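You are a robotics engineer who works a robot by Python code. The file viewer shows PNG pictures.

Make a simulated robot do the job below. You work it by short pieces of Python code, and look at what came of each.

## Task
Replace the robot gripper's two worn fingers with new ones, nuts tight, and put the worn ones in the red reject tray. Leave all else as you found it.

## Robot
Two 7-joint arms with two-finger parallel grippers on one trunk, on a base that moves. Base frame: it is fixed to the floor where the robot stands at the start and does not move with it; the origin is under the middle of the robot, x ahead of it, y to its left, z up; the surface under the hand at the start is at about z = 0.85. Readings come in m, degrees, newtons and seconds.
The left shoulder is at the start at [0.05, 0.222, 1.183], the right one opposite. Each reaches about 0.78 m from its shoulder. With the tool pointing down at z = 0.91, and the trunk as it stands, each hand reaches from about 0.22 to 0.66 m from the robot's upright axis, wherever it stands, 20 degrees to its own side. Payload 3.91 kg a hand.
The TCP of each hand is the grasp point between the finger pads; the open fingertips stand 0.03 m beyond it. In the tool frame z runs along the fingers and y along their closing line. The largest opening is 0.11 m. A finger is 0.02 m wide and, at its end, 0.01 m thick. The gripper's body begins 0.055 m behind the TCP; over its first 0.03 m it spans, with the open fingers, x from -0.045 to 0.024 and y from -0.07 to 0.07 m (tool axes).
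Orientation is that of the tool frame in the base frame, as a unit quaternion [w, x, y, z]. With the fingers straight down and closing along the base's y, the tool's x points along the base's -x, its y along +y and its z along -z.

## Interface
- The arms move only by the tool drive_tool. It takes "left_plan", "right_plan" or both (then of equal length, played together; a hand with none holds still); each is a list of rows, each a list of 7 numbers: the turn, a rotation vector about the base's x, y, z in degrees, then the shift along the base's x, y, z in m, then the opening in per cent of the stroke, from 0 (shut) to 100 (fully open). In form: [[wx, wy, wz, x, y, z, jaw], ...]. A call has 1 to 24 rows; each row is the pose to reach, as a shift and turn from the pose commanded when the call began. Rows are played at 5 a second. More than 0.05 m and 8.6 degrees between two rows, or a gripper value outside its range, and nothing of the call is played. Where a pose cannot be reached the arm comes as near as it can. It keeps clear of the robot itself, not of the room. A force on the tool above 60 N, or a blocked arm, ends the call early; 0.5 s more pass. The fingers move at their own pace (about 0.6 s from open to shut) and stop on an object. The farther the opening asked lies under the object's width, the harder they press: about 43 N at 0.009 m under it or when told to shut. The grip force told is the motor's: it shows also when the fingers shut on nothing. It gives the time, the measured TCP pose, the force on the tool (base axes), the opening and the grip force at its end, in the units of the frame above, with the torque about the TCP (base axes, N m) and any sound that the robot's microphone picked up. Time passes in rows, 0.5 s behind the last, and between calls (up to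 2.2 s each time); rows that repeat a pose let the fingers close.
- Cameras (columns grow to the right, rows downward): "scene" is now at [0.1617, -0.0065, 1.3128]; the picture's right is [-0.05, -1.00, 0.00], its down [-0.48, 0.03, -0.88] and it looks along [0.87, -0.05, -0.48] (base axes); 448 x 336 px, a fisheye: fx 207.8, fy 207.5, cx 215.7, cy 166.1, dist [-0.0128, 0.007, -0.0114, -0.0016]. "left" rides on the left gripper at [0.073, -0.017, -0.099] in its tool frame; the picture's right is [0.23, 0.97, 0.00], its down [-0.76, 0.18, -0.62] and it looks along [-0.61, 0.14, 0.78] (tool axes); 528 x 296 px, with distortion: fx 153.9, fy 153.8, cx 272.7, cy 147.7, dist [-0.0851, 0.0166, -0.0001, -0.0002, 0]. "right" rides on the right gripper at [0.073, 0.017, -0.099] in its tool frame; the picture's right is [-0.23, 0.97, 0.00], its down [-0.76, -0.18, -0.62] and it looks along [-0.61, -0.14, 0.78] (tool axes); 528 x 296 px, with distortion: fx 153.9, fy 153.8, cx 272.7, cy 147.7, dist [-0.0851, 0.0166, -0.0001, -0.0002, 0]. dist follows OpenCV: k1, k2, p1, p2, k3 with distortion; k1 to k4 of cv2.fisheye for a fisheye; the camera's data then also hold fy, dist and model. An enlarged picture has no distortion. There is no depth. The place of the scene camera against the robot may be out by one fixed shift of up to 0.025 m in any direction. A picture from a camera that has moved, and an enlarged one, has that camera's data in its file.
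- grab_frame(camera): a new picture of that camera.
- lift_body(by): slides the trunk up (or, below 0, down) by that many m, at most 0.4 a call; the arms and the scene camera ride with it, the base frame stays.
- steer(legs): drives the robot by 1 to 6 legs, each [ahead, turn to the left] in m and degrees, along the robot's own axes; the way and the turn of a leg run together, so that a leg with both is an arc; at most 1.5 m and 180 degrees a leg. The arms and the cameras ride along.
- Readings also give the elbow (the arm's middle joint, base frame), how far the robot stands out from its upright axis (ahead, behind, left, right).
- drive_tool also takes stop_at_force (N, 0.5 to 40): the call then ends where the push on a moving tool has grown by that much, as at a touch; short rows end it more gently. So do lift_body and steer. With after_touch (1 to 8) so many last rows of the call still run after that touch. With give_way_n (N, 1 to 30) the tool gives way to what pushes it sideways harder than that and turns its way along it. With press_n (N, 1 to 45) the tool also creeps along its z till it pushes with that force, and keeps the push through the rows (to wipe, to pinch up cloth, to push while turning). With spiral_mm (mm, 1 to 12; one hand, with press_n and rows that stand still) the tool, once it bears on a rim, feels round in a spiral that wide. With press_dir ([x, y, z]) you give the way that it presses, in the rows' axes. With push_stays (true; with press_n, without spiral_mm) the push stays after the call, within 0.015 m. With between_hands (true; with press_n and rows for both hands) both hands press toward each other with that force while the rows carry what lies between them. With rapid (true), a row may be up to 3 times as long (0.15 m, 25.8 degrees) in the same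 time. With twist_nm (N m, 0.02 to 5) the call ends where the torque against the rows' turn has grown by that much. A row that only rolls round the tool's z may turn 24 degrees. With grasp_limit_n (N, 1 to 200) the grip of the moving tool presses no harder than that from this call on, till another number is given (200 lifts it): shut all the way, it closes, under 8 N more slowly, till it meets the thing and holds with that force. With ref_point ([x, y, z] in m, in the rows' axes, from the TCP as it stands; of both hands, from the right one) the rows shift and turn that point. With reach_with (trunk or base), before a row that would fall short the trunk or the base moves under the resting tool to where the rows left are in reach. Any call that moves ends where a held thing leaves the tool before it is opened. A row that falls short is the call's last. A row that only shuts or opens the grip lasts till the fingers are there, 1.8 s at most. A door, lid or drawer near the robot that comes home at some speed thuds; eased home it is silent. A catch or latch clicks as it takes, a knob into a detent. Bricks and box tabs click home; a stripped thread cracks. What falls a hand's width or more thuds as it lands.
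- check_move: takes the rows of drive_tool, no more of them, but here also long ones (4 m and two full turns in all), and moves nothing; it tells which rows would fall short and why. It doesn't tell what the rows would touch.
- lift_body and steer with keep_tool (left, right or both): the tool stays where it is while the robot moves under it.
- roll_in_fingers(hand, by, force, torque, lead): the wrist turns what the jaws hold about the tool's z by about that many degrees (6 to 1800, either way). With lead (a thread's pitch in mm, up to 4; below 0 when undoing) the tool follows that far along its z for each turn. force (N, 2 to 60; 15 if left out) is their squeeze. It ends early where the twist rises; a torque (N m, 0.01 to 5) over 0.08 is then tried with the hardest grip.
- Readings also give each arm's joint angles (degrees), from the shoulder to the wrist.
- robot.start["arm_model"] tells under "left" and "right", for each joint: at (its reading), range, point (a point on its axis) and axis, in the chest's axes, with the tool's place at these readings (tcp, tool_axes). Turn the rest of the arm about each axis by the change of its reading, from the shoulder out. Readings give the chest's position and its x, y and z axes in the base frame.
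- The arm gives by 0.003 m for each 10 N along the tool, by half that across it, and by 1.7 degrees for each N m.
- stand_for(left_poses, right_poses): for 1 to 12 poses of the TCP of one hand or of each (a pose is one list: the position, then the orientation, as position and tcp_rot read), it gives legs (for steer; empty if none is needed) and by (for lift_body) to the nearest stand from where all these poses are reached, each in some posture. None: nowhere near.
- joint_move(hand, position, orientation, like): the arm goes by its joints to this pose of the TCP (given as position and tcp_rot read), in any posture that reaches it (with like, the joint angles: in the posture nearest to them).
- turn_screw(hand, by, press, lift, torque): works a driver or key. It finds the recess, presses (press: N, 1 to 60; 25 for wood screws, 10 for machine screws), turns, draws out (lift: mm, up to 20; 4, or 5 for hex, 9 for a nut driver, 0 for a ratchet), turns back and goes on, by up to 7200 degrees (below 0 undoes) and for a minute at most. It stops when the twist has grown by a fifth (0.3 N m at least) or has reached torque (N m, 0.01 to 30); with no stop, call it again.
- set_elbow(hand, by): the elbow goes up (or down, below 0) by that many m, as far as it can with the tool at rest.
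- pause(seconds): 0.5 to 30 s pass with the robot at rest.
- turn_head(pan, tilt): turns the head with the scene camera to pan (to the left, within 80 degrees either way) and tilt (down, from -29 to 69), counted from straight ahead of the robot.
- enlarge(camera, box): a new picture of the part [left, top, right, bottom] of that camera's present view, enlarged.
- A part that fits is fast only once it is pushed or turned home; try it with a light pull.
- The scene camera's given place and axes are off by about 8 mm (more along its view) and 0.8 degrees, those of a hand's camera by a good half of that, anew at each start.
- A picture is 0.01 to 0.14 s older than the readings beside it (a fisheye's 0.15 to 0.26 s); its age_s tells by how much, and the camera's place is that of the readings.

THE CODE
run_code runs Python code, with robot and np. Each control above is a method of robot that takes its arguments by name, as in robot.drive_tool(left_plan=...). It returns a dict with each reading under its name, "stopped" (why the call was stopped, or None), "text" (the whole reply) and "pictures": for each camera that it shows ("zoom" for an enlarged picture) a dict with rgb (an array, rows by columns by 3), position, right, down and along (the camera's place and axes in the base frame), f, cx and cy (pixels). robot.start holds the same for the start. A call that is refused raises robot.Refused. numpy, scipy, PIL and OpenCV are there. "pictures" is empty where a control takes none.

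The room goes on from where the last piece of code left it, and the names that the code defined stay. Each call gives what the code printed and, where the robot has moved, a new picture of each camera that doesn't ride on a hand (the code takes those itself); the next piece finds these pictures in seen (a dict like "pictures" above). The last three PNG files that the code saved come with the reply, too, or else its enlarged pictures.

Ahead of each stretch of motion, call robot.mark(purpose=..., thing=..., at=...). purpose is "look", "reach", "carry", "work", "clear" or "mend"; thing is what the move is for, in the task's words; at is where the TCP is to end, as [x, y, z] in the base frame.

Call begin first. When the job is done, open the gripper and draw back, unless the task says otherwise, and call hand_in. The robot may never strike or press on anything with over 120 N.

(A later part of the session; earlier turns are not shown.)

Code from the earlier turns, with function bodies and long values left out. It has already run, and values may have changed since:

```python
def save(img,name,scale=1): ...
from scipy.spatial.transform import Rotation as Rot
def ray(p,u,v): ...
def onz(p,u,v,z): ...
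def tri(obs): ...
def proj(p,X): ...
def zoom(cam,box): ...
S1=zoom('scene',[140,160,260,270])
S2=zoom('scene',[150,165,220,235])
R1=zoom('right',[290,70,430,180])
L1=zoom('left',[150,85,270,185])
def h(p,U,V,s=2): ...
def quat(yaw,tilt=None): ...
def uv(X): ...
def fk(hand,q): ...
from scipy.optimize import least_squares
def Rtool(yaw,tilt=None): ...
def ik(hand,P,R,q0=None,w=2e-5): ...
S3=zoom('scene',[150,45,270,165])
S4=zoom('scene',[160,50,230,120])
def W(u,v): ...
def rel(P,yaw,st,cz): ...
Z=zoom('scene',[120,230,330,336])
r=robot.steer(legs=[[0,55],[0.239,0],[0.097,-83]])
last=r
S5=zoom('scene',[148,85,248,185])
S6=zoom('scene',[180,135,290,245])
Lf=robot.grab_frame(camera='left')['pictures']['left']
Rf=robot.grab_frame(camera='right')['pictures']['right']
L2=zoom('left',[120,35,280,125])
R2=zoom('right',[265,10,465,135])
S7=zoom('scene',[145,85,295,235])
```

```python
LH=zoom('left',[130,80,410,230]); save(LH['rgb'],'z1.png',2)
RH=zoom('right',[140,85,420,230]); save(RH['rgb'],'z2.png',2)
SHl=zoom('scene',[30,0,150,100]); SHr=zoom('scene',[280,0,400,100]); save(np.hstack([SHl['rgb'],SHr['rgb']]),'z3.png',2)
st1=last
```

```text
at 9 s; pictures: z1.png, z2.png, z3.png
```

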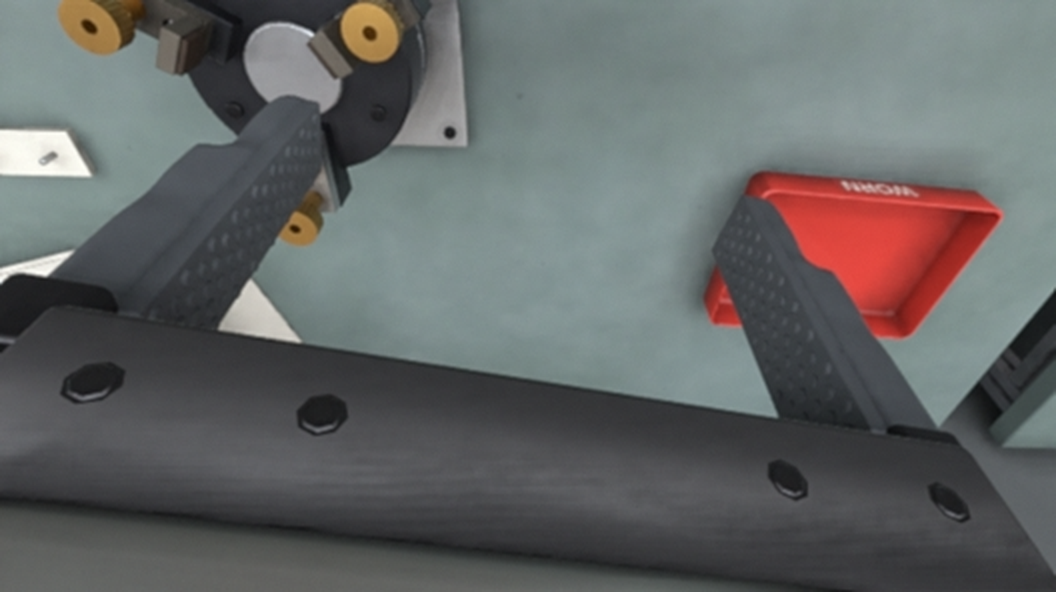

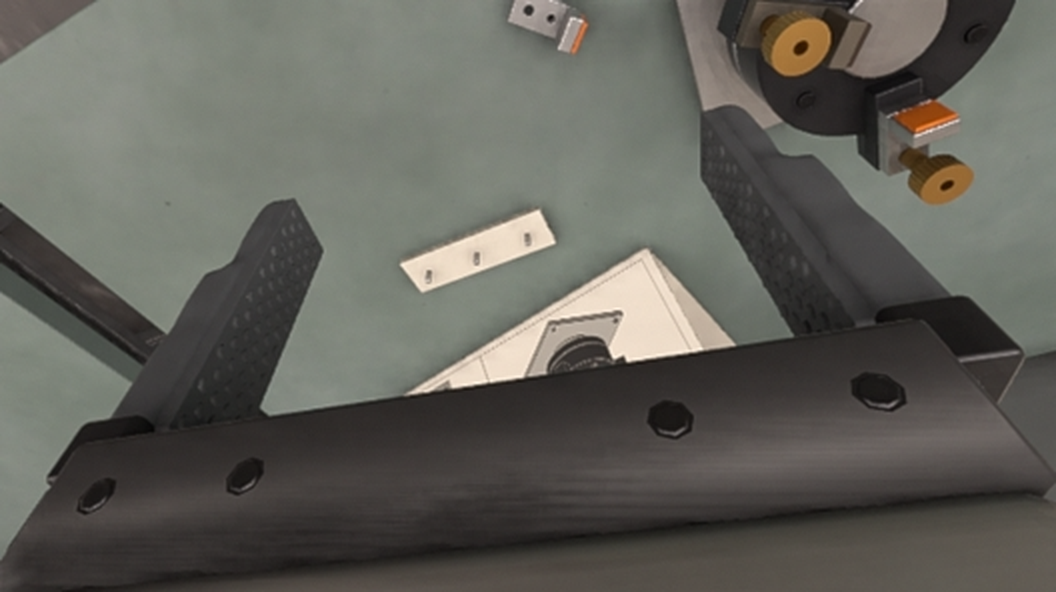

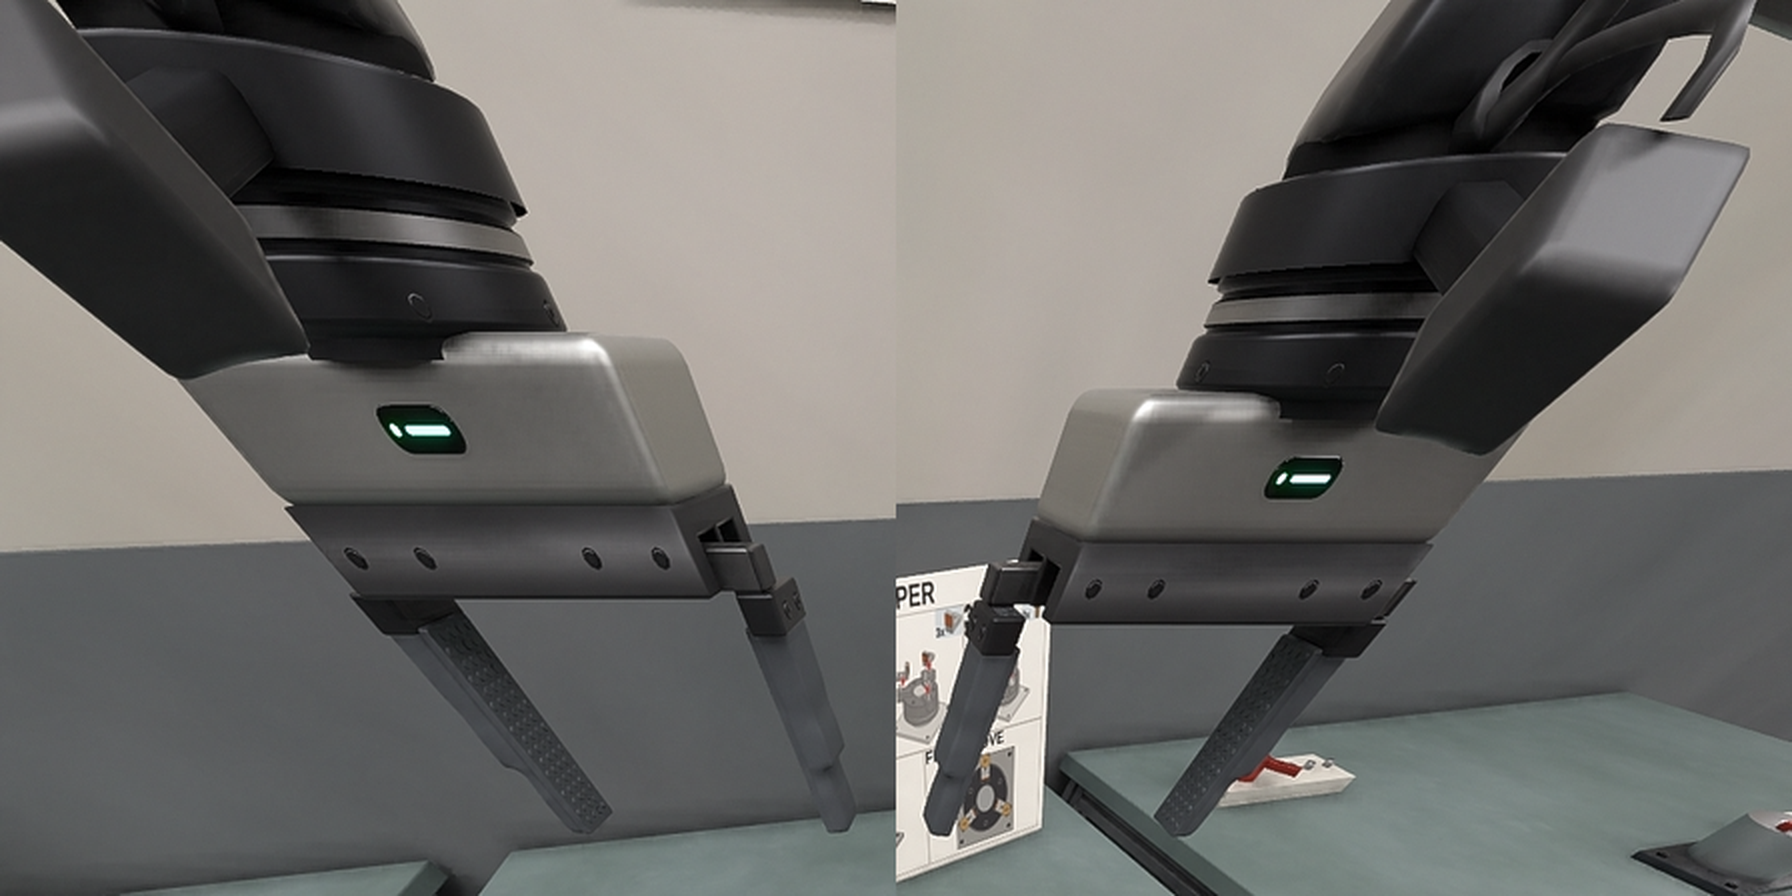

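```python
def Rq(q): return Rot.from_quat([q[1],q[2],q[3],q[0]]).as_matrix()
def Rcam(p): 
    M=np.array([p['right'],p['down'],p['along']]).T; return Rot.from_matrix(M).as_matrix()
def mount0(hand):
    s=1 if hand=='left' else -1; a=np.radians(13.15)*s; b=np.radians(38.53)
    r=np.array([np.sin(a),np.cos(a),0]); al=np.array([-np.sin(b)*np.cos(a),np.sin(b)*np.sin(a),np.cos(b)])
    return np.array([0.073,-0.017*s,-0.099]),np.array([r,np.cross(al,r),al]).T
def toolpose(hand,p,rd=None):
    t,Rm=mount0(hand); R=Rcam(p)@Rm.T; P=np.array(p['position'])-R@t
    if rd is not None: P=(P+np.array(rd[hand+'_position']))/2
    return P,R
SHOT={}  # name -> dict(cam,P,R,stand)
OBS=[]   # (shot,point,xn,yn,sigma)
def addshot(name,cam,p,rd=None,stand=1,sp=0.0005):
    if cam=='scene': P,R=np.array(p['position']),Rcam(p)
    else: P,R=toolpose(cam,p,rd)
    SHOT[name]=dict(cam=cam,P=P,R=R,stand=stand,sp=sp)
def addobs(shot,p,d,s=2,sig=1.2):
    for k,(U,V) in d.items():
        _,u,v=h(p,U,V,s); OBS.append((shot,k,(u-p['cx'])/p['f'],(v-p['cy'])/p['f'],sig/s/p['f']))
addshot('s0','scene',S1,stand=0);addshot('s1','scene',S3,stand=0);addshot('s2','scene',S5)
addshot('l0','left',L1,robot.start,stand=0);addshot('r0','right',R1,robot.start,stand=0)
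addshot('l1','left',L2,st1);addshot('r1','right',R2,st1)
addobs('s0',S1,dict(Ab=(184,743),As=(217,709),Bb=(775,648),Bs=(748,618),b1=(175,533),b2=(511,596),b3=(589,359),nL=(192,230),nR=(506,274),nF=(435,110),dL=(244,293),dR=(479,328),t1=(344,383),t2=(314,257)))
addobs('s1',S3,dict(Ab=(205,757),As=(232,733),Bb=(743,705),Bs=(720,680),b1=(182,590),b2=(499,654),b3=(581,451),nL=(174,260),nR=(505,313),nF=(428,146),dL=(233,340),dR=(474,380),t1=(338,437),t2=(302,317)))
addobs('s2',S5,dict(nL=(156,464),nR=(749,374),nF=(388,110),dL=(249,535),dR=(674,468),t1=(486,626),b2=(783,823)))
addobs('s2',S6,dict(Ab=(161,675),As=(172,616),Bb=(764,266),Bs=(715,243),b2=(438,326)))
addobs('s2',S7,dict(b1=(177,613),p1=(781,194),p2=(873,180)))
addobs('r0',R1,dict(Ab=(668,116),As=(641,147),Bb=(227,261),Bs=(243,279),b1=(668,279),b3=(340,462),nL=(786,487),dL=(698,449)))
addobs('l0',L1,dict(Ab=(738,143),As=(716,162),Bb=(264,96),Bs=(289,128),b1=(758,313),dL=(651,473),dR=(438,397),t1=(574,378),p1=(75,309)))
addobs('l1',L2,dict(Bb=(128,110),b2=(410,115),b1=(812,124),b4=(847,498),nR=(245,321),nL=(714,331),t1=(544,231),t2=(727,466),t3=(486,461),p1=(167,546),p2=(60,544)))
addobs('r1',R2,dict(Bb=(131,345),Bs=(158,355),b2=(319,250),b1=(646,86),nR=(461,390),nL=(881,215),nF=(639,557),t1=(566,245),t2=(674,374),t3=(468,455),dL=(744,246)))
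addobs('l1',LH,dict(nF=(295,229)))
addobs('r1',RH,dict(p1=(528,243),p2=(477,263)))
# hand features: name '@shot:feat'
addobs('l1',LH,{'@l1:B-2':(92,382),'@l1:B-1':(322,414),'@l1:B+1':(788,480),'@l1:B+2':(950,502)},sig=2.5)
addobs('r1',RH,{'@r1:B-2':(95,496),'@r1:B-1':(244,476),'@r1:B+1':(671,419),'@r1:B+2':(879,391)},sig=2.5)
addobs('l1',LH,{'@l1:T-+':(318,103),'@l1:T++':(745,197),'@l1:T+-':(713,252)},sig=3)
addobs('r1',RH,{'@r1:T-+':(295,199),'@r1:T--':(323,251),'@r1:T++':(702,112),'@r1:T+-':(701,175)},sig=3)
addobs('s2',SHl,{'@l1:B+2':(353,558),'@l1:B+1':(423,558),'@l1:B-1':(590,558),'@l1:B-2':(659,558),'@l1:T++':(575,831),'@l1:T+-':(611,812)},sig=2.5)
addobs('s2',SHr,{'@r1:B+2':(1094-896,589),'@r1:B+1':(1157-896,589),'@r1:B-1':(1308-896,589),'@r1:B-2':(1372-896,589),'@r1:T-+':(1173-896,836),'@r1:T--':(1154-896,818)},sig=2.5)
PT={}
def rv(v): return Rot.from_rotvec(v).as_matrix()
class BA: pass
def solve(extra=None,verbose=True):
    names=sorted({o[1] for o in OBS if o[1][0]!='@'}); shots=list(SHOT)
    for n in names:
        if n not in PT:
            A=np.zeros((3,3));b=np.zeros(3)
            for o in OBS:
                if o[1]==n:
                    s=SHOT[o[0]]
                    if s['cam']=='scene': C,R=s['P'],s['R']
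                    else: t,Rm=mount0(s['cam']); C,R=s['P']+s['R']@t,s['R']@Rm
                    d=R@np.array([o[2],o[3],1]);d/=np.linalg.norm(d);M=np.eye(3)-np.outer(d,d);A+=M;b+=M@C
            PT[n]=np.linalg.solve(A+1e-4*np.eye(3),b+1e-4*np.array([.6,.05,.93]))
    ix={};x0=[]
    def reg(k,v): ix[k]=slice(len(x0),len(x0)+len(v)); x0.extend(v)
    for c in ('scene','left','right'): reg(c,[0]*6)
    reg('shift',[0]*3);reg('stand0',[0]*3);reg('hf',[0.024,0.03,0.05,-0.065,0.008,0.03,0.055])
    for s in shots: reg(s,[0]*6)
    for n in names: reg('P'+n,list(PT[n]))
    def pose(x,sn):
        s=SHOT[sn];d=x[ix[sn]];P=s['P']+d[:3];R=rv(d[3:])@s['R']
        if s['cam']=='scene': P=P+Rot.from_euler('z',0 if s['stand']==0 else -28,degrees=True).apply(x[ix['shift']])
        if s['stand']==0:
            a=x[ix['stand0']];Rz=rv([0,0,a[2]]);P=Rz@P+[a[0],a[1],0];R=Rz@R
        return P,R
    def camp(x,sn,PR):
        s=SHOT[sn];P,R=PR;m=x[ix[s['cam']]]
        if s['cam']!='scene': t,Rm=mount0(s['cam']);P=P+R@t;R=R@Rm
        return P+R@m[:3],R@rv(m[3:])
    def f(x,det=False):
        PR={s:pose(x,s) for s in shots};CP={s:camp(x,s,PR[s]) for s in shots};hf=x[ix['hf']];res=[]
        for sn,n,xn,yn,sg in OBS:
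            if n[0]=='@':
                hs,ft=n[1:].split(':');sy=1 if ft[1]=='+' else -1
                if ft[0]=='B': q=np.array([hf[0],sy*hf[int(ft[2])],hf[3]])
                else: q=np.array([hf[4]*(1 if ft[2]=='+' else -1),sy*(hf[6]-0.055+SHOT[hs].get('open',0.11)/2),hf[5]])
                X=PR[hs][0]+PR[hs][1]@q
            else: X=x[ix['P'+n]]
            C,R=CP[sn];d=R.T@(X-C);res+=[(d[0]/d[2]-xn)/sg,(d[1]/d[2]-yn)/sg]
        if det: return np.array(res).reshape(-1,2),PR,CP
        res+=list(x[ix['scene']]/[.005,.005,.008,.01,.01,.01])
        for c in ('left','right'): res+=list(x[ix[c]]/[.003,.003,.004,.006,.006,.006])
        res+=list(x[ix['shift']]/.012)+list(x[ix['stand0']]/[.001,.001,.002])
        res+=[(hf[5]-0.03)/.001,(hf[6]-0.055)/.0005]
        for s in shots: res+=list(x[ix[s]]/([SHOT[s]['sp']]*3+[.0008]*3))
        G=lambda n:x[ix['P'+n]]
        if extra: res+=extra(G)
        return np.array(res)
    s=least_squares(f,np.array(x0,float),x_scale=1e-3,loss='soft_l1',f_scale=2.,max_nfev=40)
    x=s.x;r,PR,CP=f(x,True);cov=np.linalg.pinv(s.jac.T@s.jac);sd=np.sqrt(np.diag(cov))
    B=BA();B.x=x;B.ix=ix;B.PR=PR;B.CP=CP;B.sd=sd
    for n in names: PT[n]=x[ix['P'+n]].copy()
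    if verbose:
        print('rms',np.sqrt((r**2).mean()),[(o[0],o[1],np.round(q,1)) for o,q in zip(OBS,r) if abs(q).max()>2.5])
        for k in ('scene','left','right','shift','stand0','hf'): print(k,x[ix[k]],'sd',sd[ix[k]])
        for n in names: print(n,PT[n],'sd',sd[ix['P'+n]])
    return B
def ex(G):
    r=[]
    for g in (['nL','nR','nF'],['dL','dR'],['Ab','As','Bb','Bs'],['b1','b2','b3','b4'],['t1','t2','t3']):
        for a in g[1:]: r.append((G(a)[2]-G(g[0])[2])/.0002)
    return r
B=solve(ex)
```

```text
rms 0.5009639382351638 [('s2', '@l1:T++', array([5. , 0.1]))]
scene [-0.0016  0.0032  0.0024  0.0033  0.0012 -0.0006] sd [0.0047 0.0022 0.0021 0.0021 0.0017 0.0015]
left [ 0.0021 -0.0003  0.0052 -0.0107 -0.0057 -0.0067] sd [0.0003 0.0007 0.0011 0.0024 0.0018 0.0017]
right [ 0.0008 -0.0028  0.0006 -0.0062  0.0014  0.002 ] sd [0.0003 0.0007 0.0011 0.0023 0.0018 0.0016]
shift [-0.      0.0092 -0.012 ] sd [0.0022 0.0048 0.0026]
stand0 [0.0018 0.     0.0005] sd [0.0008 0.0007 0.0011]
hf [ 0.0227  0.0251  0.0458 -0.0635  0.0095  0.0295  0.0556] sd [0.0006 0.0002 0.0003 0.0011 0.0003 0.001  0.0004]
Ab [0.4786 0.125  0.8589] sd [0.0008 0.0006 0.0017]
As [0.4915 0.1157 0.8589] sd [0.0009 0.0006 0.0017]
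Bb [ 0.5072 -0.0909  0.8589] sd [0.0009 0.0008 0.0017]
Bs [ 0.5212 -0.083   0.8589] sd [0.0009 0.0008 0.0017]
b1 [0.5733 0.1468 0.8612] sd [0.0009 0.0006 0.0017]
b2 [0.5343 0.0084 0.8612] sd [0.0009 0.0007 0.0017]
b3 [ 0.6723 -0.0309  0.8612] sd [0.0014 0.0008 0.0017]
b4 [0.7112 0.1072 0.8612] sd [0.0013 0.0009 0.0017]
dL [0.6084 0.1134 0.9572] sd [0.0009 0.0006 0.0015]
dR [0.5818 0.0186 0.9572] sd [0.0009 0.0006 0.0015]
nF [0.6929 0.0382 0.9908] sd [0.0011 0.0006 0.0014]
nL [0.605  0.1289 0.9908] sd [0.0008 0.0005 0.0014]
nR [0.5706 0.0073 0.9908] sd [0.0008 0.0006 0.0014]
p1 [ 0.6498 -0.2078  0.871 ] sd [0.0014 0.0016 0.0021]
p2 [ 0.6363 -0.2559  0.871 ] sd [0.0014 0.0021 0.0023]
t1 [0.5748 0.0716 0.9373] sd [0.0008 0.0006 0.0015]
t2 [0.6583 0.0927 0.9373] sd [0.001  0.0006 0.0015]
t3 [0.6347 0.0093 0.9373] sd [0.001  0.0007 0.0015]
at 9 s; pictures: none, as the robot has not moved
```

```python
def cor(p,shot):
    C,R=B.CP[shot]; q=dict(p); q.update(position=C,right=R[:,0],down=R[:,1],along=R[:,2]); return q
s5,s6,s4,s2_,l2,r2=cor(S5,'s2'),cor(S6,'s2'),cor(S4,'s1'),cor(S2,'s0'),cor(L2,'l1'),cor(R2,'r1')
s1_,s3_=cor(S1,'s0'),cor(S3,'s1')
def frame(big,small):
    d=PT[small]-PT[big]; a=np.arctan2(d[1],d[0]); return PT[big].copy(),Rot.from_euler('z',a).as_matrix(),np.degrees(a)
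def loc(F,X): return 1000*F[1].T@(X-F[0])
FA=frame('Ab','As');FB=frame('Bb','Bs');print(FA[2],FB[2])
z0=PT['Ab'][2]
print('A base top corners',[loc(FA,onz(*h(s6,U,V),z0)) for U,V in [(112,711),(197,721),(217,593),(137,583)]])
print('B base top corners',[loc(FB,onz(*h(s6,U,V),z0)) for U,V in [(810,259),(783,308),(649,247)]])
print('A top',[loc(FA,tri([h(s6,*a),h(s3_,*b)])[0]) for a,b in [((131,545),(216,666)),((215,553),(254,690)),((218,528),(272,680)),((137,519),(233,657))]])
print('B top',[loc(FB,tri([h(s6,*a),h(s3_,*b),h(l2,*c)])[0]) for a,b,c in [((698,212),(696,636),(164,151)),((724,162),(740,616),(145,198))]])
print('A bottom',[loc(FA,tri([h(s6,*a),h(s3_,*b)])[0]) for a,b in [((197,733),(209,799)),((114,722),(169,777))]])
print('A pad',[loc(FA,tri([h(s6,*a),h(s3_,*b)])[0]) for a,b in [((143,510),(237,655)),((218,517),(276,676))]])
cen=(PT['nL']+PT['nR']+PT['nF'])/3;print(cen)
def jframe(n):
    d=cen-PT[n];a=np.arctan2(d[1],d[0]);return np.array([*PT[n][:2],PT['dL'][2]]),Rot.from_euler('z',a).as_matrix(),np.degrees(a)
FL,FR,FF=jframe('nL'),jframe('nR'),jframe('nF');print(FL[2],FR[2],FF[2])
print('nut edges',[np.linalg.norm(onz(*h(s5,U,V),PT['nR'][2])-PT['nR']) for U,V in [(691,372),(807,378),(748,335),(750,417)]])
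print('R upright top',[loc(FR,tri([h(s5,*a),h(s4,*b)])[0]) for a,b in [((630,418),(605,436)),((596,411),(581,419))]])
print('L upright top',[loc(FL,tri([h(s5,*a),h(s4,*b)])[0]) for a,b in [((230,419),(281,337)),((290,473),(293,384)),((321,456),(328,379))]])
# nut head lower edge (front), on R nut
o=s4['position'];d=(o-PT['nR'])[:2];d/=np.linalg.norm(d)
for dz in (0.010,0.012,0.014,0.016): print(dz,proj(s4,PT['nR']+[*(d*0.012),-dz])*2)
print(proj(s4,PT['nR']+[*(d*0.012),0])*2)
```

```text
-35.79612947578616 29.449238733396893
A base top corners [array([-10.8666,  10.5656,   0.    ]), array([-10.4486, -11.1248,  -0.    ]), array([ 23.7994, -10.6726,  -0.    ]), array([23.6718, 10.7971,  0.    ])]
B base top corners [array([-10.5471, -10.1852,   0.0046]), array([-10.3826,  10.9428,   0.0046]), array([32.6258, 12.1541,  0.0046])]
A top [array([23.5906, 10.4002, 24.6641]), array([ 23.2403, -10.7665,  25.1457]), array([ 32.4663, -10.3185,  21.9309]), array([32.4509, 10.572 , 22.0398])]
B top [array([23.404 , 10.3368, 22.9534]), array([ 23.6431, -10.3799,  23.9148])]
A bottom [array([-11.2631, -10.8797,  -7.4499]), array([-11.1962,  10.9662,  -8.9358])]
A pad [array([34.3501,  9.5366, 22.6523]), array([35.5613, -9.7346, 21.4108])]
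[0.6228 0.0581 0.9908]
-75.86446438687662 44.23235720656314 164.12095949111514
nut edges [np.float64(0.012667657285209594), np.float64(0.012261015732492626), np.float64(0.012339326868806136), np.float64(0.01292384796440005)]
R upright top [array([23.5621, 10.7794, 23.4476]), array([31.0899, 11.3666, 24.2424])]
L upright top [array([23.4322, 10.4875, 23.3963]), array([ 23.2289, -12.3446,  24.4894]), array([ 31.143 , -12.8077,  24.7172])]
0.01 [712.5954 489.9636]
0.012 [712.5226 498.3571]
0.014 [712.4504 506.6917]
0.016 [712.3786 514.9681]
[712.9672 447.091 ]
at 9 s; pictures: none, as the robot has not moved
```

```python
from scipy.spatial.transform import Slerp
from scipy.ndimage import gaussian_filter1d
CMD={}
for hd_,sn in (('left','l1'),('right','r1')):
    CMD[hd_]=dict(P=B.PR[sn][0].copy(),R=Rtool(-28.03),jaw=100.)
def yawof(R): return np.degrees(np.arctan2(-R[1,0],-R[0,0]))
def path(hand,wps,rnd=0.02):
    c=CMD[hand];Ps=[c['P']];Rs=[c['R']];Js=[c['jaw']]
    for P,y,j in wps:
        Ps.append(np.array(P,float));Rs.append(Rs[-1] if y is None else (Rtool(y) if np.isscalar(y) else y));Js.append(Js[-1] if j is None else j/0.11*100)
    R=Rot.from_matrix(np.array(Rs));Ps=np.array(Ps)
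    rvs=(R*R[0].inv()).as_rotvec(degrees=True)
    X=np.c_[rvs,Ps-Ps[0],Js]
    cost=np.maximum(np.maximum(np.linalg.norm(np.diff(Ps,axis=0),axis=1)/0.047,np.linalg.norm(np.diff(rvs,axis=0),axis=1)/8.2),1e-3)
    s=np.r_[0,np.cumsum(cost)];N=400;ss=np.linspace(0,s[-1],N)
    D=np.array([np.interp(ss,s,X[:,k]) for k in range(7)]).T
    if len(wps)>1 and rnd>0:
        sg=rnd/0.047/s[-1]*N;pad=min(N-1,int(4*sg)+1)
        E=np.vstack([2*D[0]-D[pad:0:-1],D,2*D[-1]-D[-2:-pad-2:-1]]);D=gaussian_filter1d(E,sg,axis=0)[pad:-pad];D[-1]=X[-1]
    return D,s[-1]
def sample(D,n,ease):
    w=np.ones(n)
    if ease and n>=5: w[0]=.55;w[-1]=.4;w[-2]=.75
    t=np.cumsum(w)/w.sum()*(len(D)-1)
    rows=np.array([np.interp(t,np.arange(len(D)),D[:,k]) for k in range(7)]).T;rows[:,6]=np.clip(rows[:,6],0,100)
    return rows
def show(r,hands=('left','right')):
    print('t',r['t'],'stopped',r['stopped'])
    for hd in hands:
        R=Rq(r[hd+'_tcp_rot']);c=CMD[hd]
        print(hd,'P',np.array(r[hd+'_position']),'d(mm)',np.round(1000*(np.array(r[hd+'_position'])-c['P']),1),'yaw %.1f'%yawof(R),'drot',np.round(Rot.from_matrix(R@c['R'].T).as_rotvec(degrees=True),2),'F',r[hd+'_ft_force'],'T',r[hd+'_ft_torque'],'open',r[hd+'_opening'],'grip',r[hd+'_gripper_force'],'q',r[hd+'_joint angles'])
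    std=('t:','left_','right_','trunk travel','robot x','stands out','chest axes','head pan')
    for l in r['text'].split('\n'):
        if not l.startswith(std): print('  |',l)
def sync(hand,r):
    CMD[hand]['P']=np.array(r[hand+'_position'],float);CMD[hand]['R']=Rq(r[hand+'_tcp_rot'])
def go(left=None,right=None,n=None,check=False,hold=0,rnd=0.02,ease=True,quiet=False,**kw):
    global last
    Ds={hd:path(hd,w,rnd) for hd,w in (('left',left),('right',right)) if w}
    L=max(d[1] for d in Ds.values())
    if n is None: n=max(2,int(np.ceil(L+(1.3 if (ease and L>3) else 0))))
    rows={hd:sample(d[0],n,ease) for hd,d in Ds.items()}
    args={hd+'_plan':np.round(np.vstack([v]+[v[-1:]]*hold),5).tolist() for hd,v in rows.items()}
    if check:
        r=robot.check_move(**args);print(n,'rows:',r['text']);return r
    r=robot.drive_tool(**args,**kw);last=r
    for hd,v in rows.items():
        c=CMD[hd];c['P']=c['P']+np.round(v[-1,3:6],5);c['R']=Rot.from_rotvec(np.round(v[-1,:3],5),degrees=True).as_matrix()@c['R'];c['jaw']=v[-1,6]
    if not quiet: show(r,list(Ds))
    return r
Rb=Rot.from_euler('z',-28,degrees=True).as_matrix();Ob=np.array([0.2243,0.214,0])
def RW(x,y,z): return Ob+Rb@np.array([x,y,z])
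Lwait=RW(0.37,0.37,1.10);print(Lwait)
nL=PT['nL'].copy();nR=PT['nR'].copy()
pre=nL+[0,0,0.055]
r=go(left=[(RW(0.37,0.30,1.13),-28,0.08),(Lwait,-28,0.05)],right=[(pre+[-0.03,-0.05,0.035],-65,0.07),(pre,-76,0.05)],check=True)
```

```text
[0.7247 0.367  1.1   ]
8 rows: every row is in reach
at 9 s; pictures: scene
```

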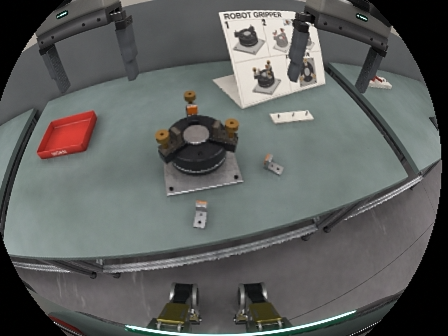

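```python
robot.mark(purpose='reach',thing='nut of the left worn finger',at=list(nL+[0,0,0.0225]))
r=go(left=[(RW(0.37,0.30,1.13),-28,0.08),(Lwait,-28,0.05)],right=[(pre+[-0.03,-0.05,0.035],-65,0.07),(pre,-76,0.05)],n=10)
st2=r
Rf=robot.grab_frame(camera='right')['pictures']['right']; Lf=robot.grab_frame(camera='left')['pictures']['left']
save(np.vstack([Lf['rgb'],Rf['rgb']]),'z1.png',2)
R3=zoom('right',[160,30,360,170]); save(R3['rgb'],'z2.png',2)
S8=zoom('scene',[125,70,215,160]); save(S8['rgb'],'z3.png',2)
```

```text
t 11.6 stopped None
left P [0.7264 0.3664 1.1005] d(mm) [ 1.7 -0.6  0.5] yaw -28.1 drot [-0.06  0.25 -0.13] F [0.9, 0.9, -0.1] T [0.03, -0.01, 0.0] open 0.0499 grip 0.0 q [99.2, 77.1, -79.5, 109.6, -81.0, 107.6, -146.0]
right P [0.6056 0.1279 1.0448] d(mm) [ 0.6 -1.  -1. ] yaw -75.9 drot [-0.02  0.16  0.13] F [-0.1, -0.9, 0.3] T [0.03, -0.02, 0.02] open 0.0499 grip 0.0 q [103.5, -3.7, -95.0, 83.4, -75.8, 86.0, -46.3]
  | left joints allow a turn about the tool's z of: [20.0, -310.0]
  | right joints allow a turn about the tool's z of: [240.0, -120.0]
  | chest position: [0.224, 0.2146, 1.1839]
at 12 s; pictures: scene, z1.png, z2.png, z3.png
```

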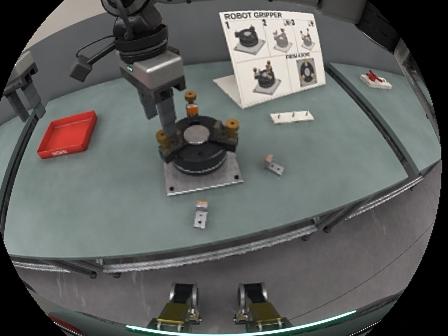

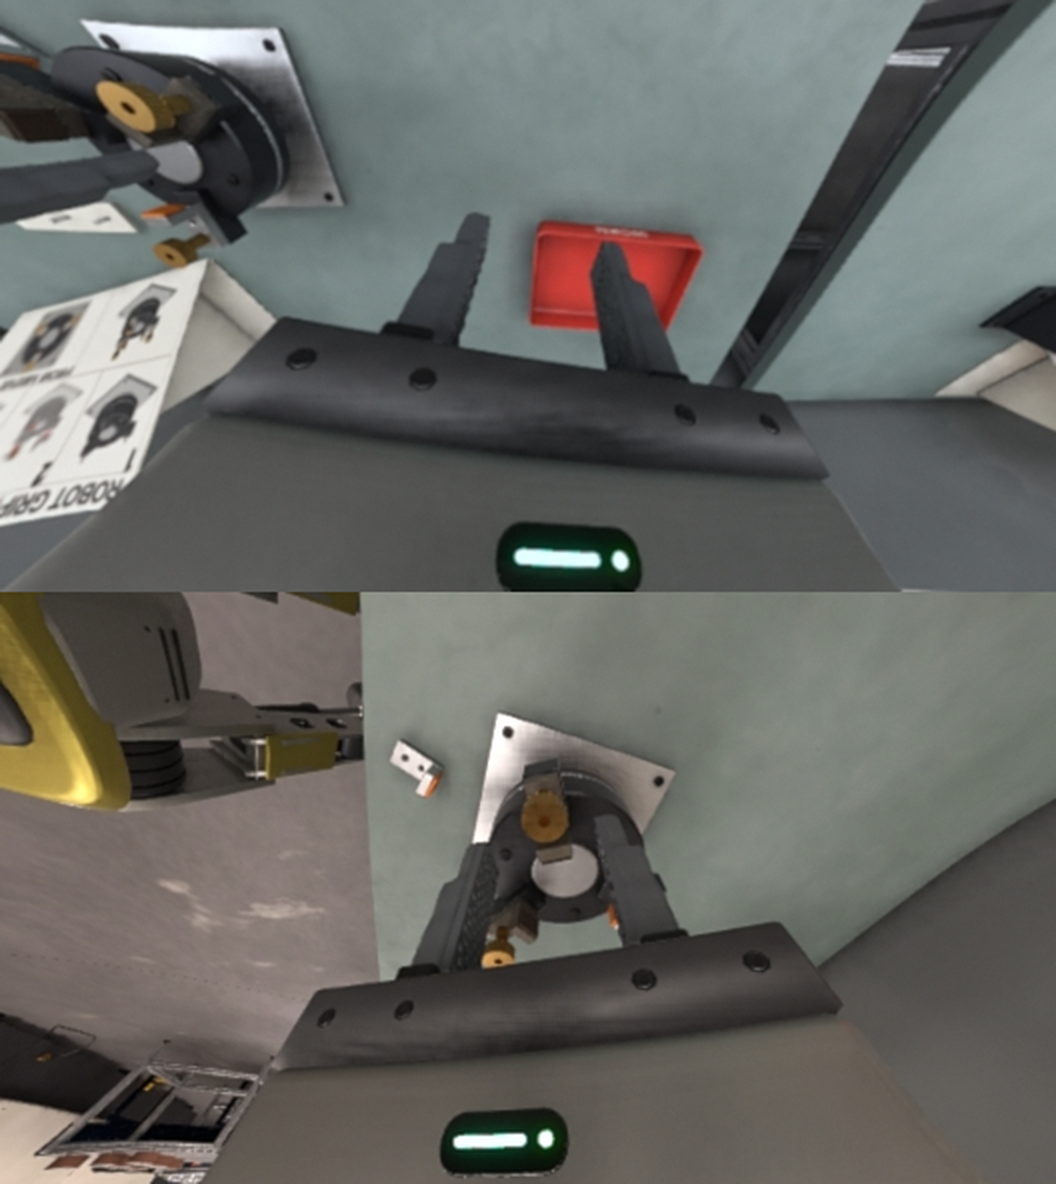

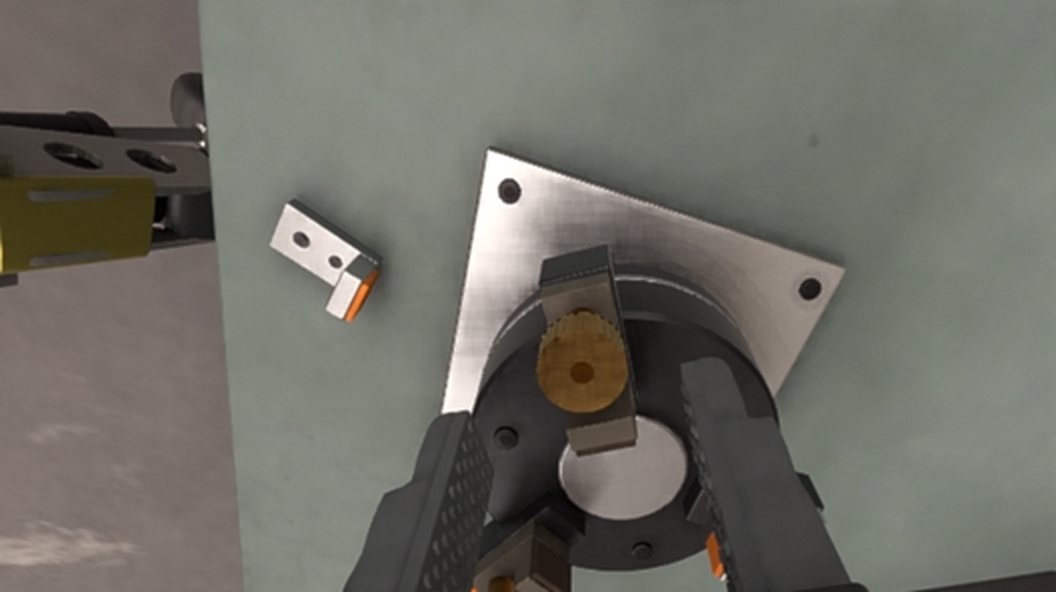

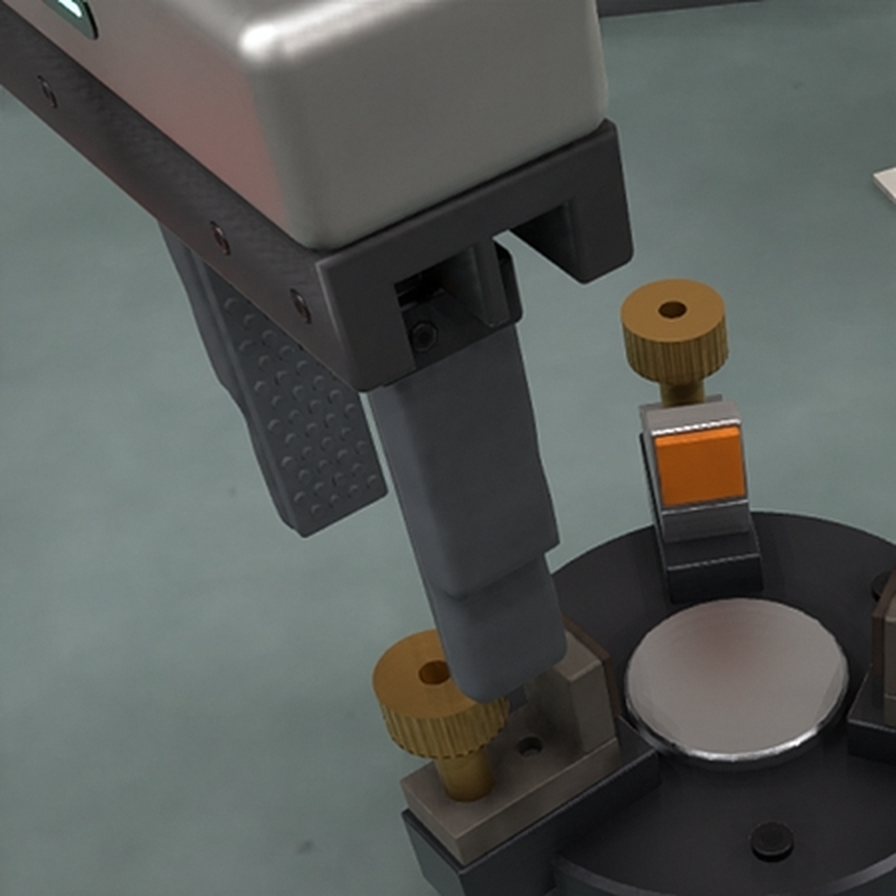

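```python
R4=zoom('right',[225,95,325,195]); save(R4['rgb'],'z1.png',2)
L3=zoom('left',[35,5,185,140]); save(L3['rgb'],'z2.png',2)
L4=zoom('left',[215,95,365,175]); save(L4['rgb'],'z3.png',2)
```

```text
at 12 s; pictures: z1.png, z2.png, z3.png
```

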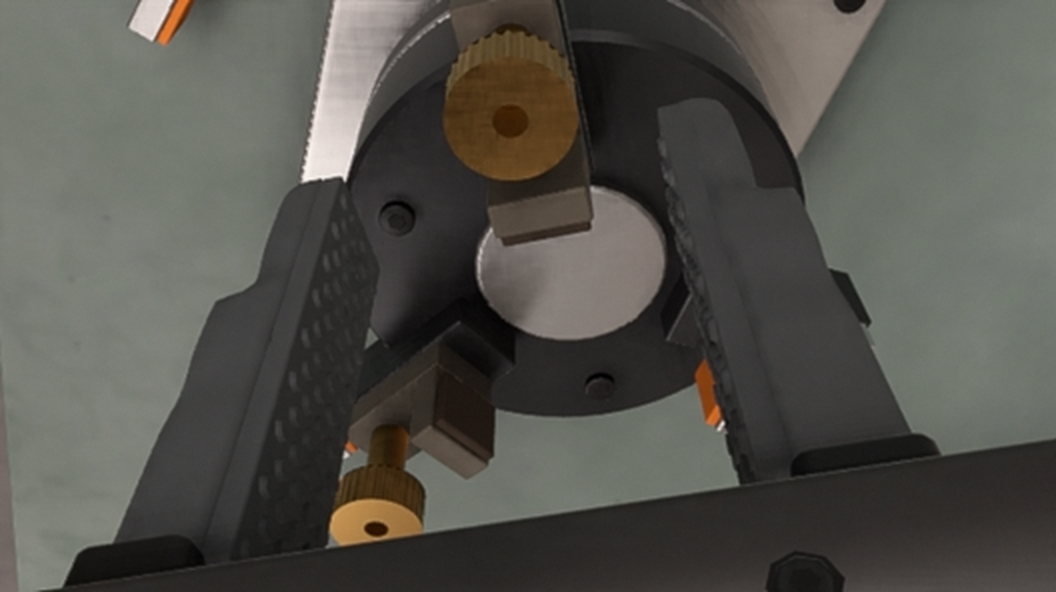

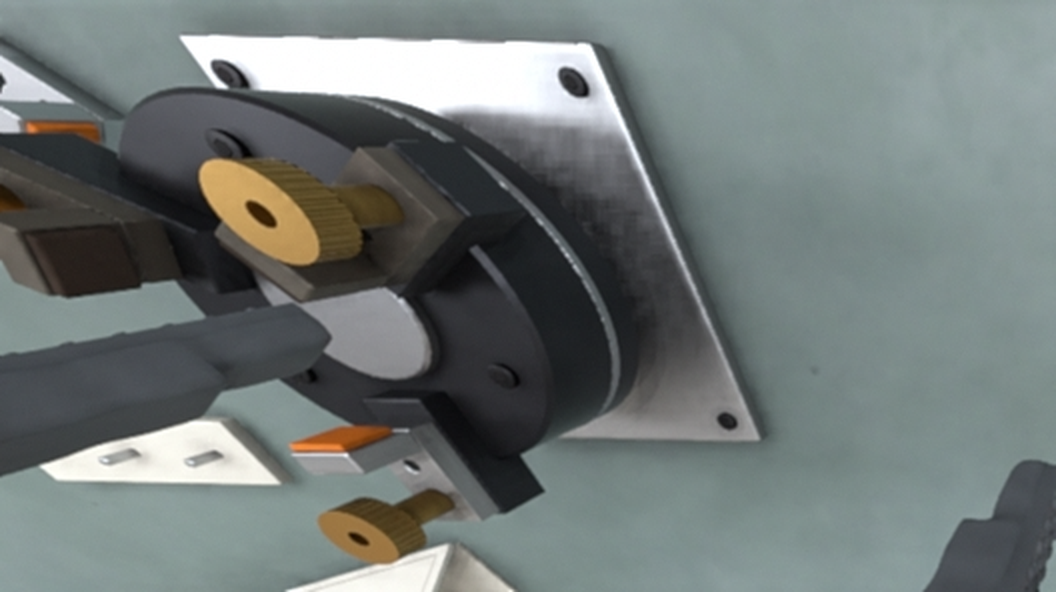

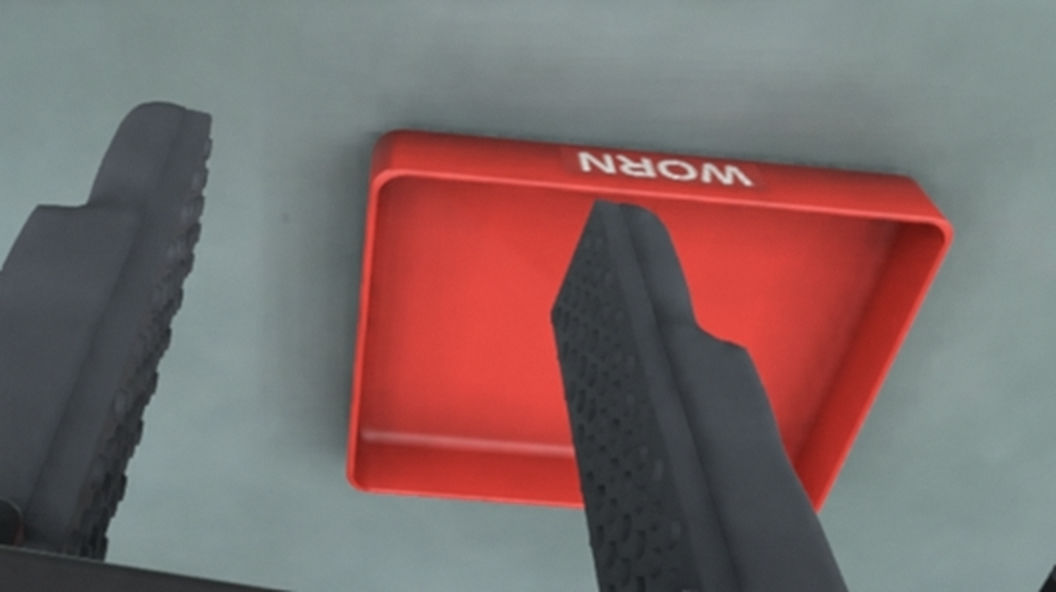

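```python
addshot('r2','right',R3,st2);addshot('l2','left',L3,st2);addshot('s3','scene',S8)
SHOT['r2']['open']=0.05;SHOT['l2']['open']=0.05
addobs('r2',R3,dict(Ab=(301,240),As=(335,261),b1=(509,191),b4=(810,289)))
addobs('r2',R4,dict(nL=(510,121),nR=(376,528),t1=(397,219),t3=(599,388)))
addobs('r2',R4,{'@r2:T-+':(343,178),'@r2:T--':(380,267),'@r2:T++':(657,109)},sig=3)
addobs('l2',L3,dict(b2=(226,74),b1=(571,82),b4=(727,421),nL=(261,213),nF=(359,539),t2=(501,376),p1=(189,462),p2=(104,460)))
addobs('l2',L4,{'@l2:T-+':(212,114),'@l2:T++':(597,200),'@l2:T+-':(551,317)},sig=3)
addobs('s3',S8,dict(nF=(672,309),dL=(530,745),t1=(772,838),nL=(436,672)))
addobs('s3',S8,{'@r2:T++':(303,536),'@r2:T+-':(387,493),'@r2:B-2':(301,306),'@r2:B-1':(220,239),'@r2:B+1':(48,91)},sig=3)
B=solve(ex)
def intool(shot,X): P,R=B.PR[shot]; return 1000*R.T@(X-P)
print('nut in tool',intool('r2',PT['nL']),'tool',B.PR['r2'][0],'cmd',CMD['right']['P'],'left',B.PR['l2'][0],CMD['left']['P'])
l4=cor(L4,'l2');l2h=cor(LH,'l1')
for a,b in [((951,232),(1001,214)),((353,488),(712,322))]: print('tray',tri([h(l4,*a),h(l2h,*b)]))
for U,V in [(951,232),(353,488),(375,175)]: print(onz(*h(l4,U,V),0.885))
```

```text
rms 0.4991085943707183 [('s2', '@l1:T++', array([5.2, 0.3]))]
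scene [-0.0017  0.0039  0.0034  0.005   0.0017 -0.0006] sd [0.0048 0.0021 0.002  0.0018 0.0015 0.0013]
left [ 0.0021 -0.0005  0.0046 -0.0122 -0.0053 -0.0073] sd [0.0002 0.0007 0.0009 0.0017 0.0013 0.0013]
right [ 0.0008 -0.0031 -0.0002 -0.0079  0.0007  0.0029] sd [0.0002 0.0007 0.0009 0.0017 0.0013 0.0013]
shift [-0.0012  0.0095 -0.0111] sd [0.002  0.0048 0.0025]
stand0 [0.0021 0.     0.0004] sd [0.0007 0.0007 0.001 ]
hf [ 0.0231  0.0252  0.0459 -0.0638  0.0096  0.0295  0.0557] sd [0.0003 0.0002 0.0002 0.0011 0.0002 0.001  0.0002]
Ab [0.4791 0.1249 0.8593] sd [0.0005 0.0005 0.0012]
As [0.492  0.1157 0.8593] sd [0.0005 0.0005 0.0012]
Bb [ 0.5076 -0.0909  0.8593] sd [0.0006 0.0006 0.0012]
Bs [ 0.5216 -0.083   0.8593] sd [0.0006 0.0006 0.0012]
b1 [0.5737 0.1466 0.8619] sd [0.0005 0.0004 0.0012]
b2 [0.5346 0.0084 0.8619] sd [0.0005 0.0005 0.0012]
b3 [ 0.6728 -0.031   0.8619] sd [0.001  0.0006 0.0012]
b4 [0.7116 0.1076 0.8619] sd [0.0006 0.0006 0.0012]
dL [0.6087 0.1134 0.9577] sd [0.0006 0.0004 0.0012]
dR [0.582  0.0186 0.9577] sd [0.0006 0.0005 0.0012]
nF [0.6932 0.0382 0.9913] sd [0.0005 0.0004 0.0011]
nL [0.6052 0.1288 0.9913] sd [0.0004 0.0004 0.0011]
nR [0.5709 0.0073 0.9912] sd [0.0004 0.0004 0.0011]
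p1 [ 0.6506 -0.2084  0.8712] sd [0.0008 0.001  0.0015]
p2 [ 0.6371 -0.257   0.8708] sd [0.0008 0.0013 0.0016]
t1 [0.5752 0.0717 0.9378] sd [0.0004 0.0004 0.0012]
t2 [0.6586 0.0926 0.9378] sd [0.0005 0.0004 0.0012]
t3 [0.635  0.0093 0.9377] sd [0.0005 0.0005 0.0012]
nut in tool [ 1.25    0.5187 53.503 ] tool [0.6051 0.1275 1.0448] cmd [0.605  0.1289 1.0458] left [0.7258 0.3666 1.1007] [0.7247 0.367  1.1   ]
tray (array([0.8837, 0.5199, 0.8789]), array([0.0007, 0.0007]))
tray (array([0.9462, 0.2862, 0.8841]), array([0.0007, 0.0007]))
[0.8801 0.5173 0.885 ]
[0.9463 0.2862 0.885 ]
[0.8105 0.3341 0.885 ]
at 12 s; pictures: none, as the robot has not moved
```

```python
CMD['right']['P']=CMD['right']['P']+ (B.PR['r2'][0]-CMD['right']['P'])*0.8
gL=PT['nL']+[0,0,0.0225]
r=go(right=[(gL,-76,0.036)],n=4,quiet=True)
r=go(right=[(gL,-76,0.0)],n=1,hold=3,grasp_limit_n=40)
st3=r
R5=zoom('right',[225,95,325,195]); save(R5['rgb'],'z1.png',2)
S9=zoom('scene',[135,105,205,175]); save(S9['rgb'],'z2.png',2)
L5=zoom('left',[25,35,105,95]); save(L5['rgb'],'z3.png',2)
```

```text
t 14.0 stopped None
right P [0.605  0.1293 1.0139] d(mm) [-0.2  0.5  0.1] yaw -76.0 drot [ 0.14  0.18 -0.03] F [-1.8, -0.9, -0.3] T [0.0, 0.03, 0.01] open 0.0237 grip 43.1 q [100.6, -4.2, -97.5, 83.8, -78.3, 83.1, -45.3]
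  | right joints allow a turn about the tool's z of: [230.0, -120.0]
  | chest position: [0.2239, 0.2146, 1.1839]
at 14 s; pictures: scene, z1.png, z2.png, z3.png
```

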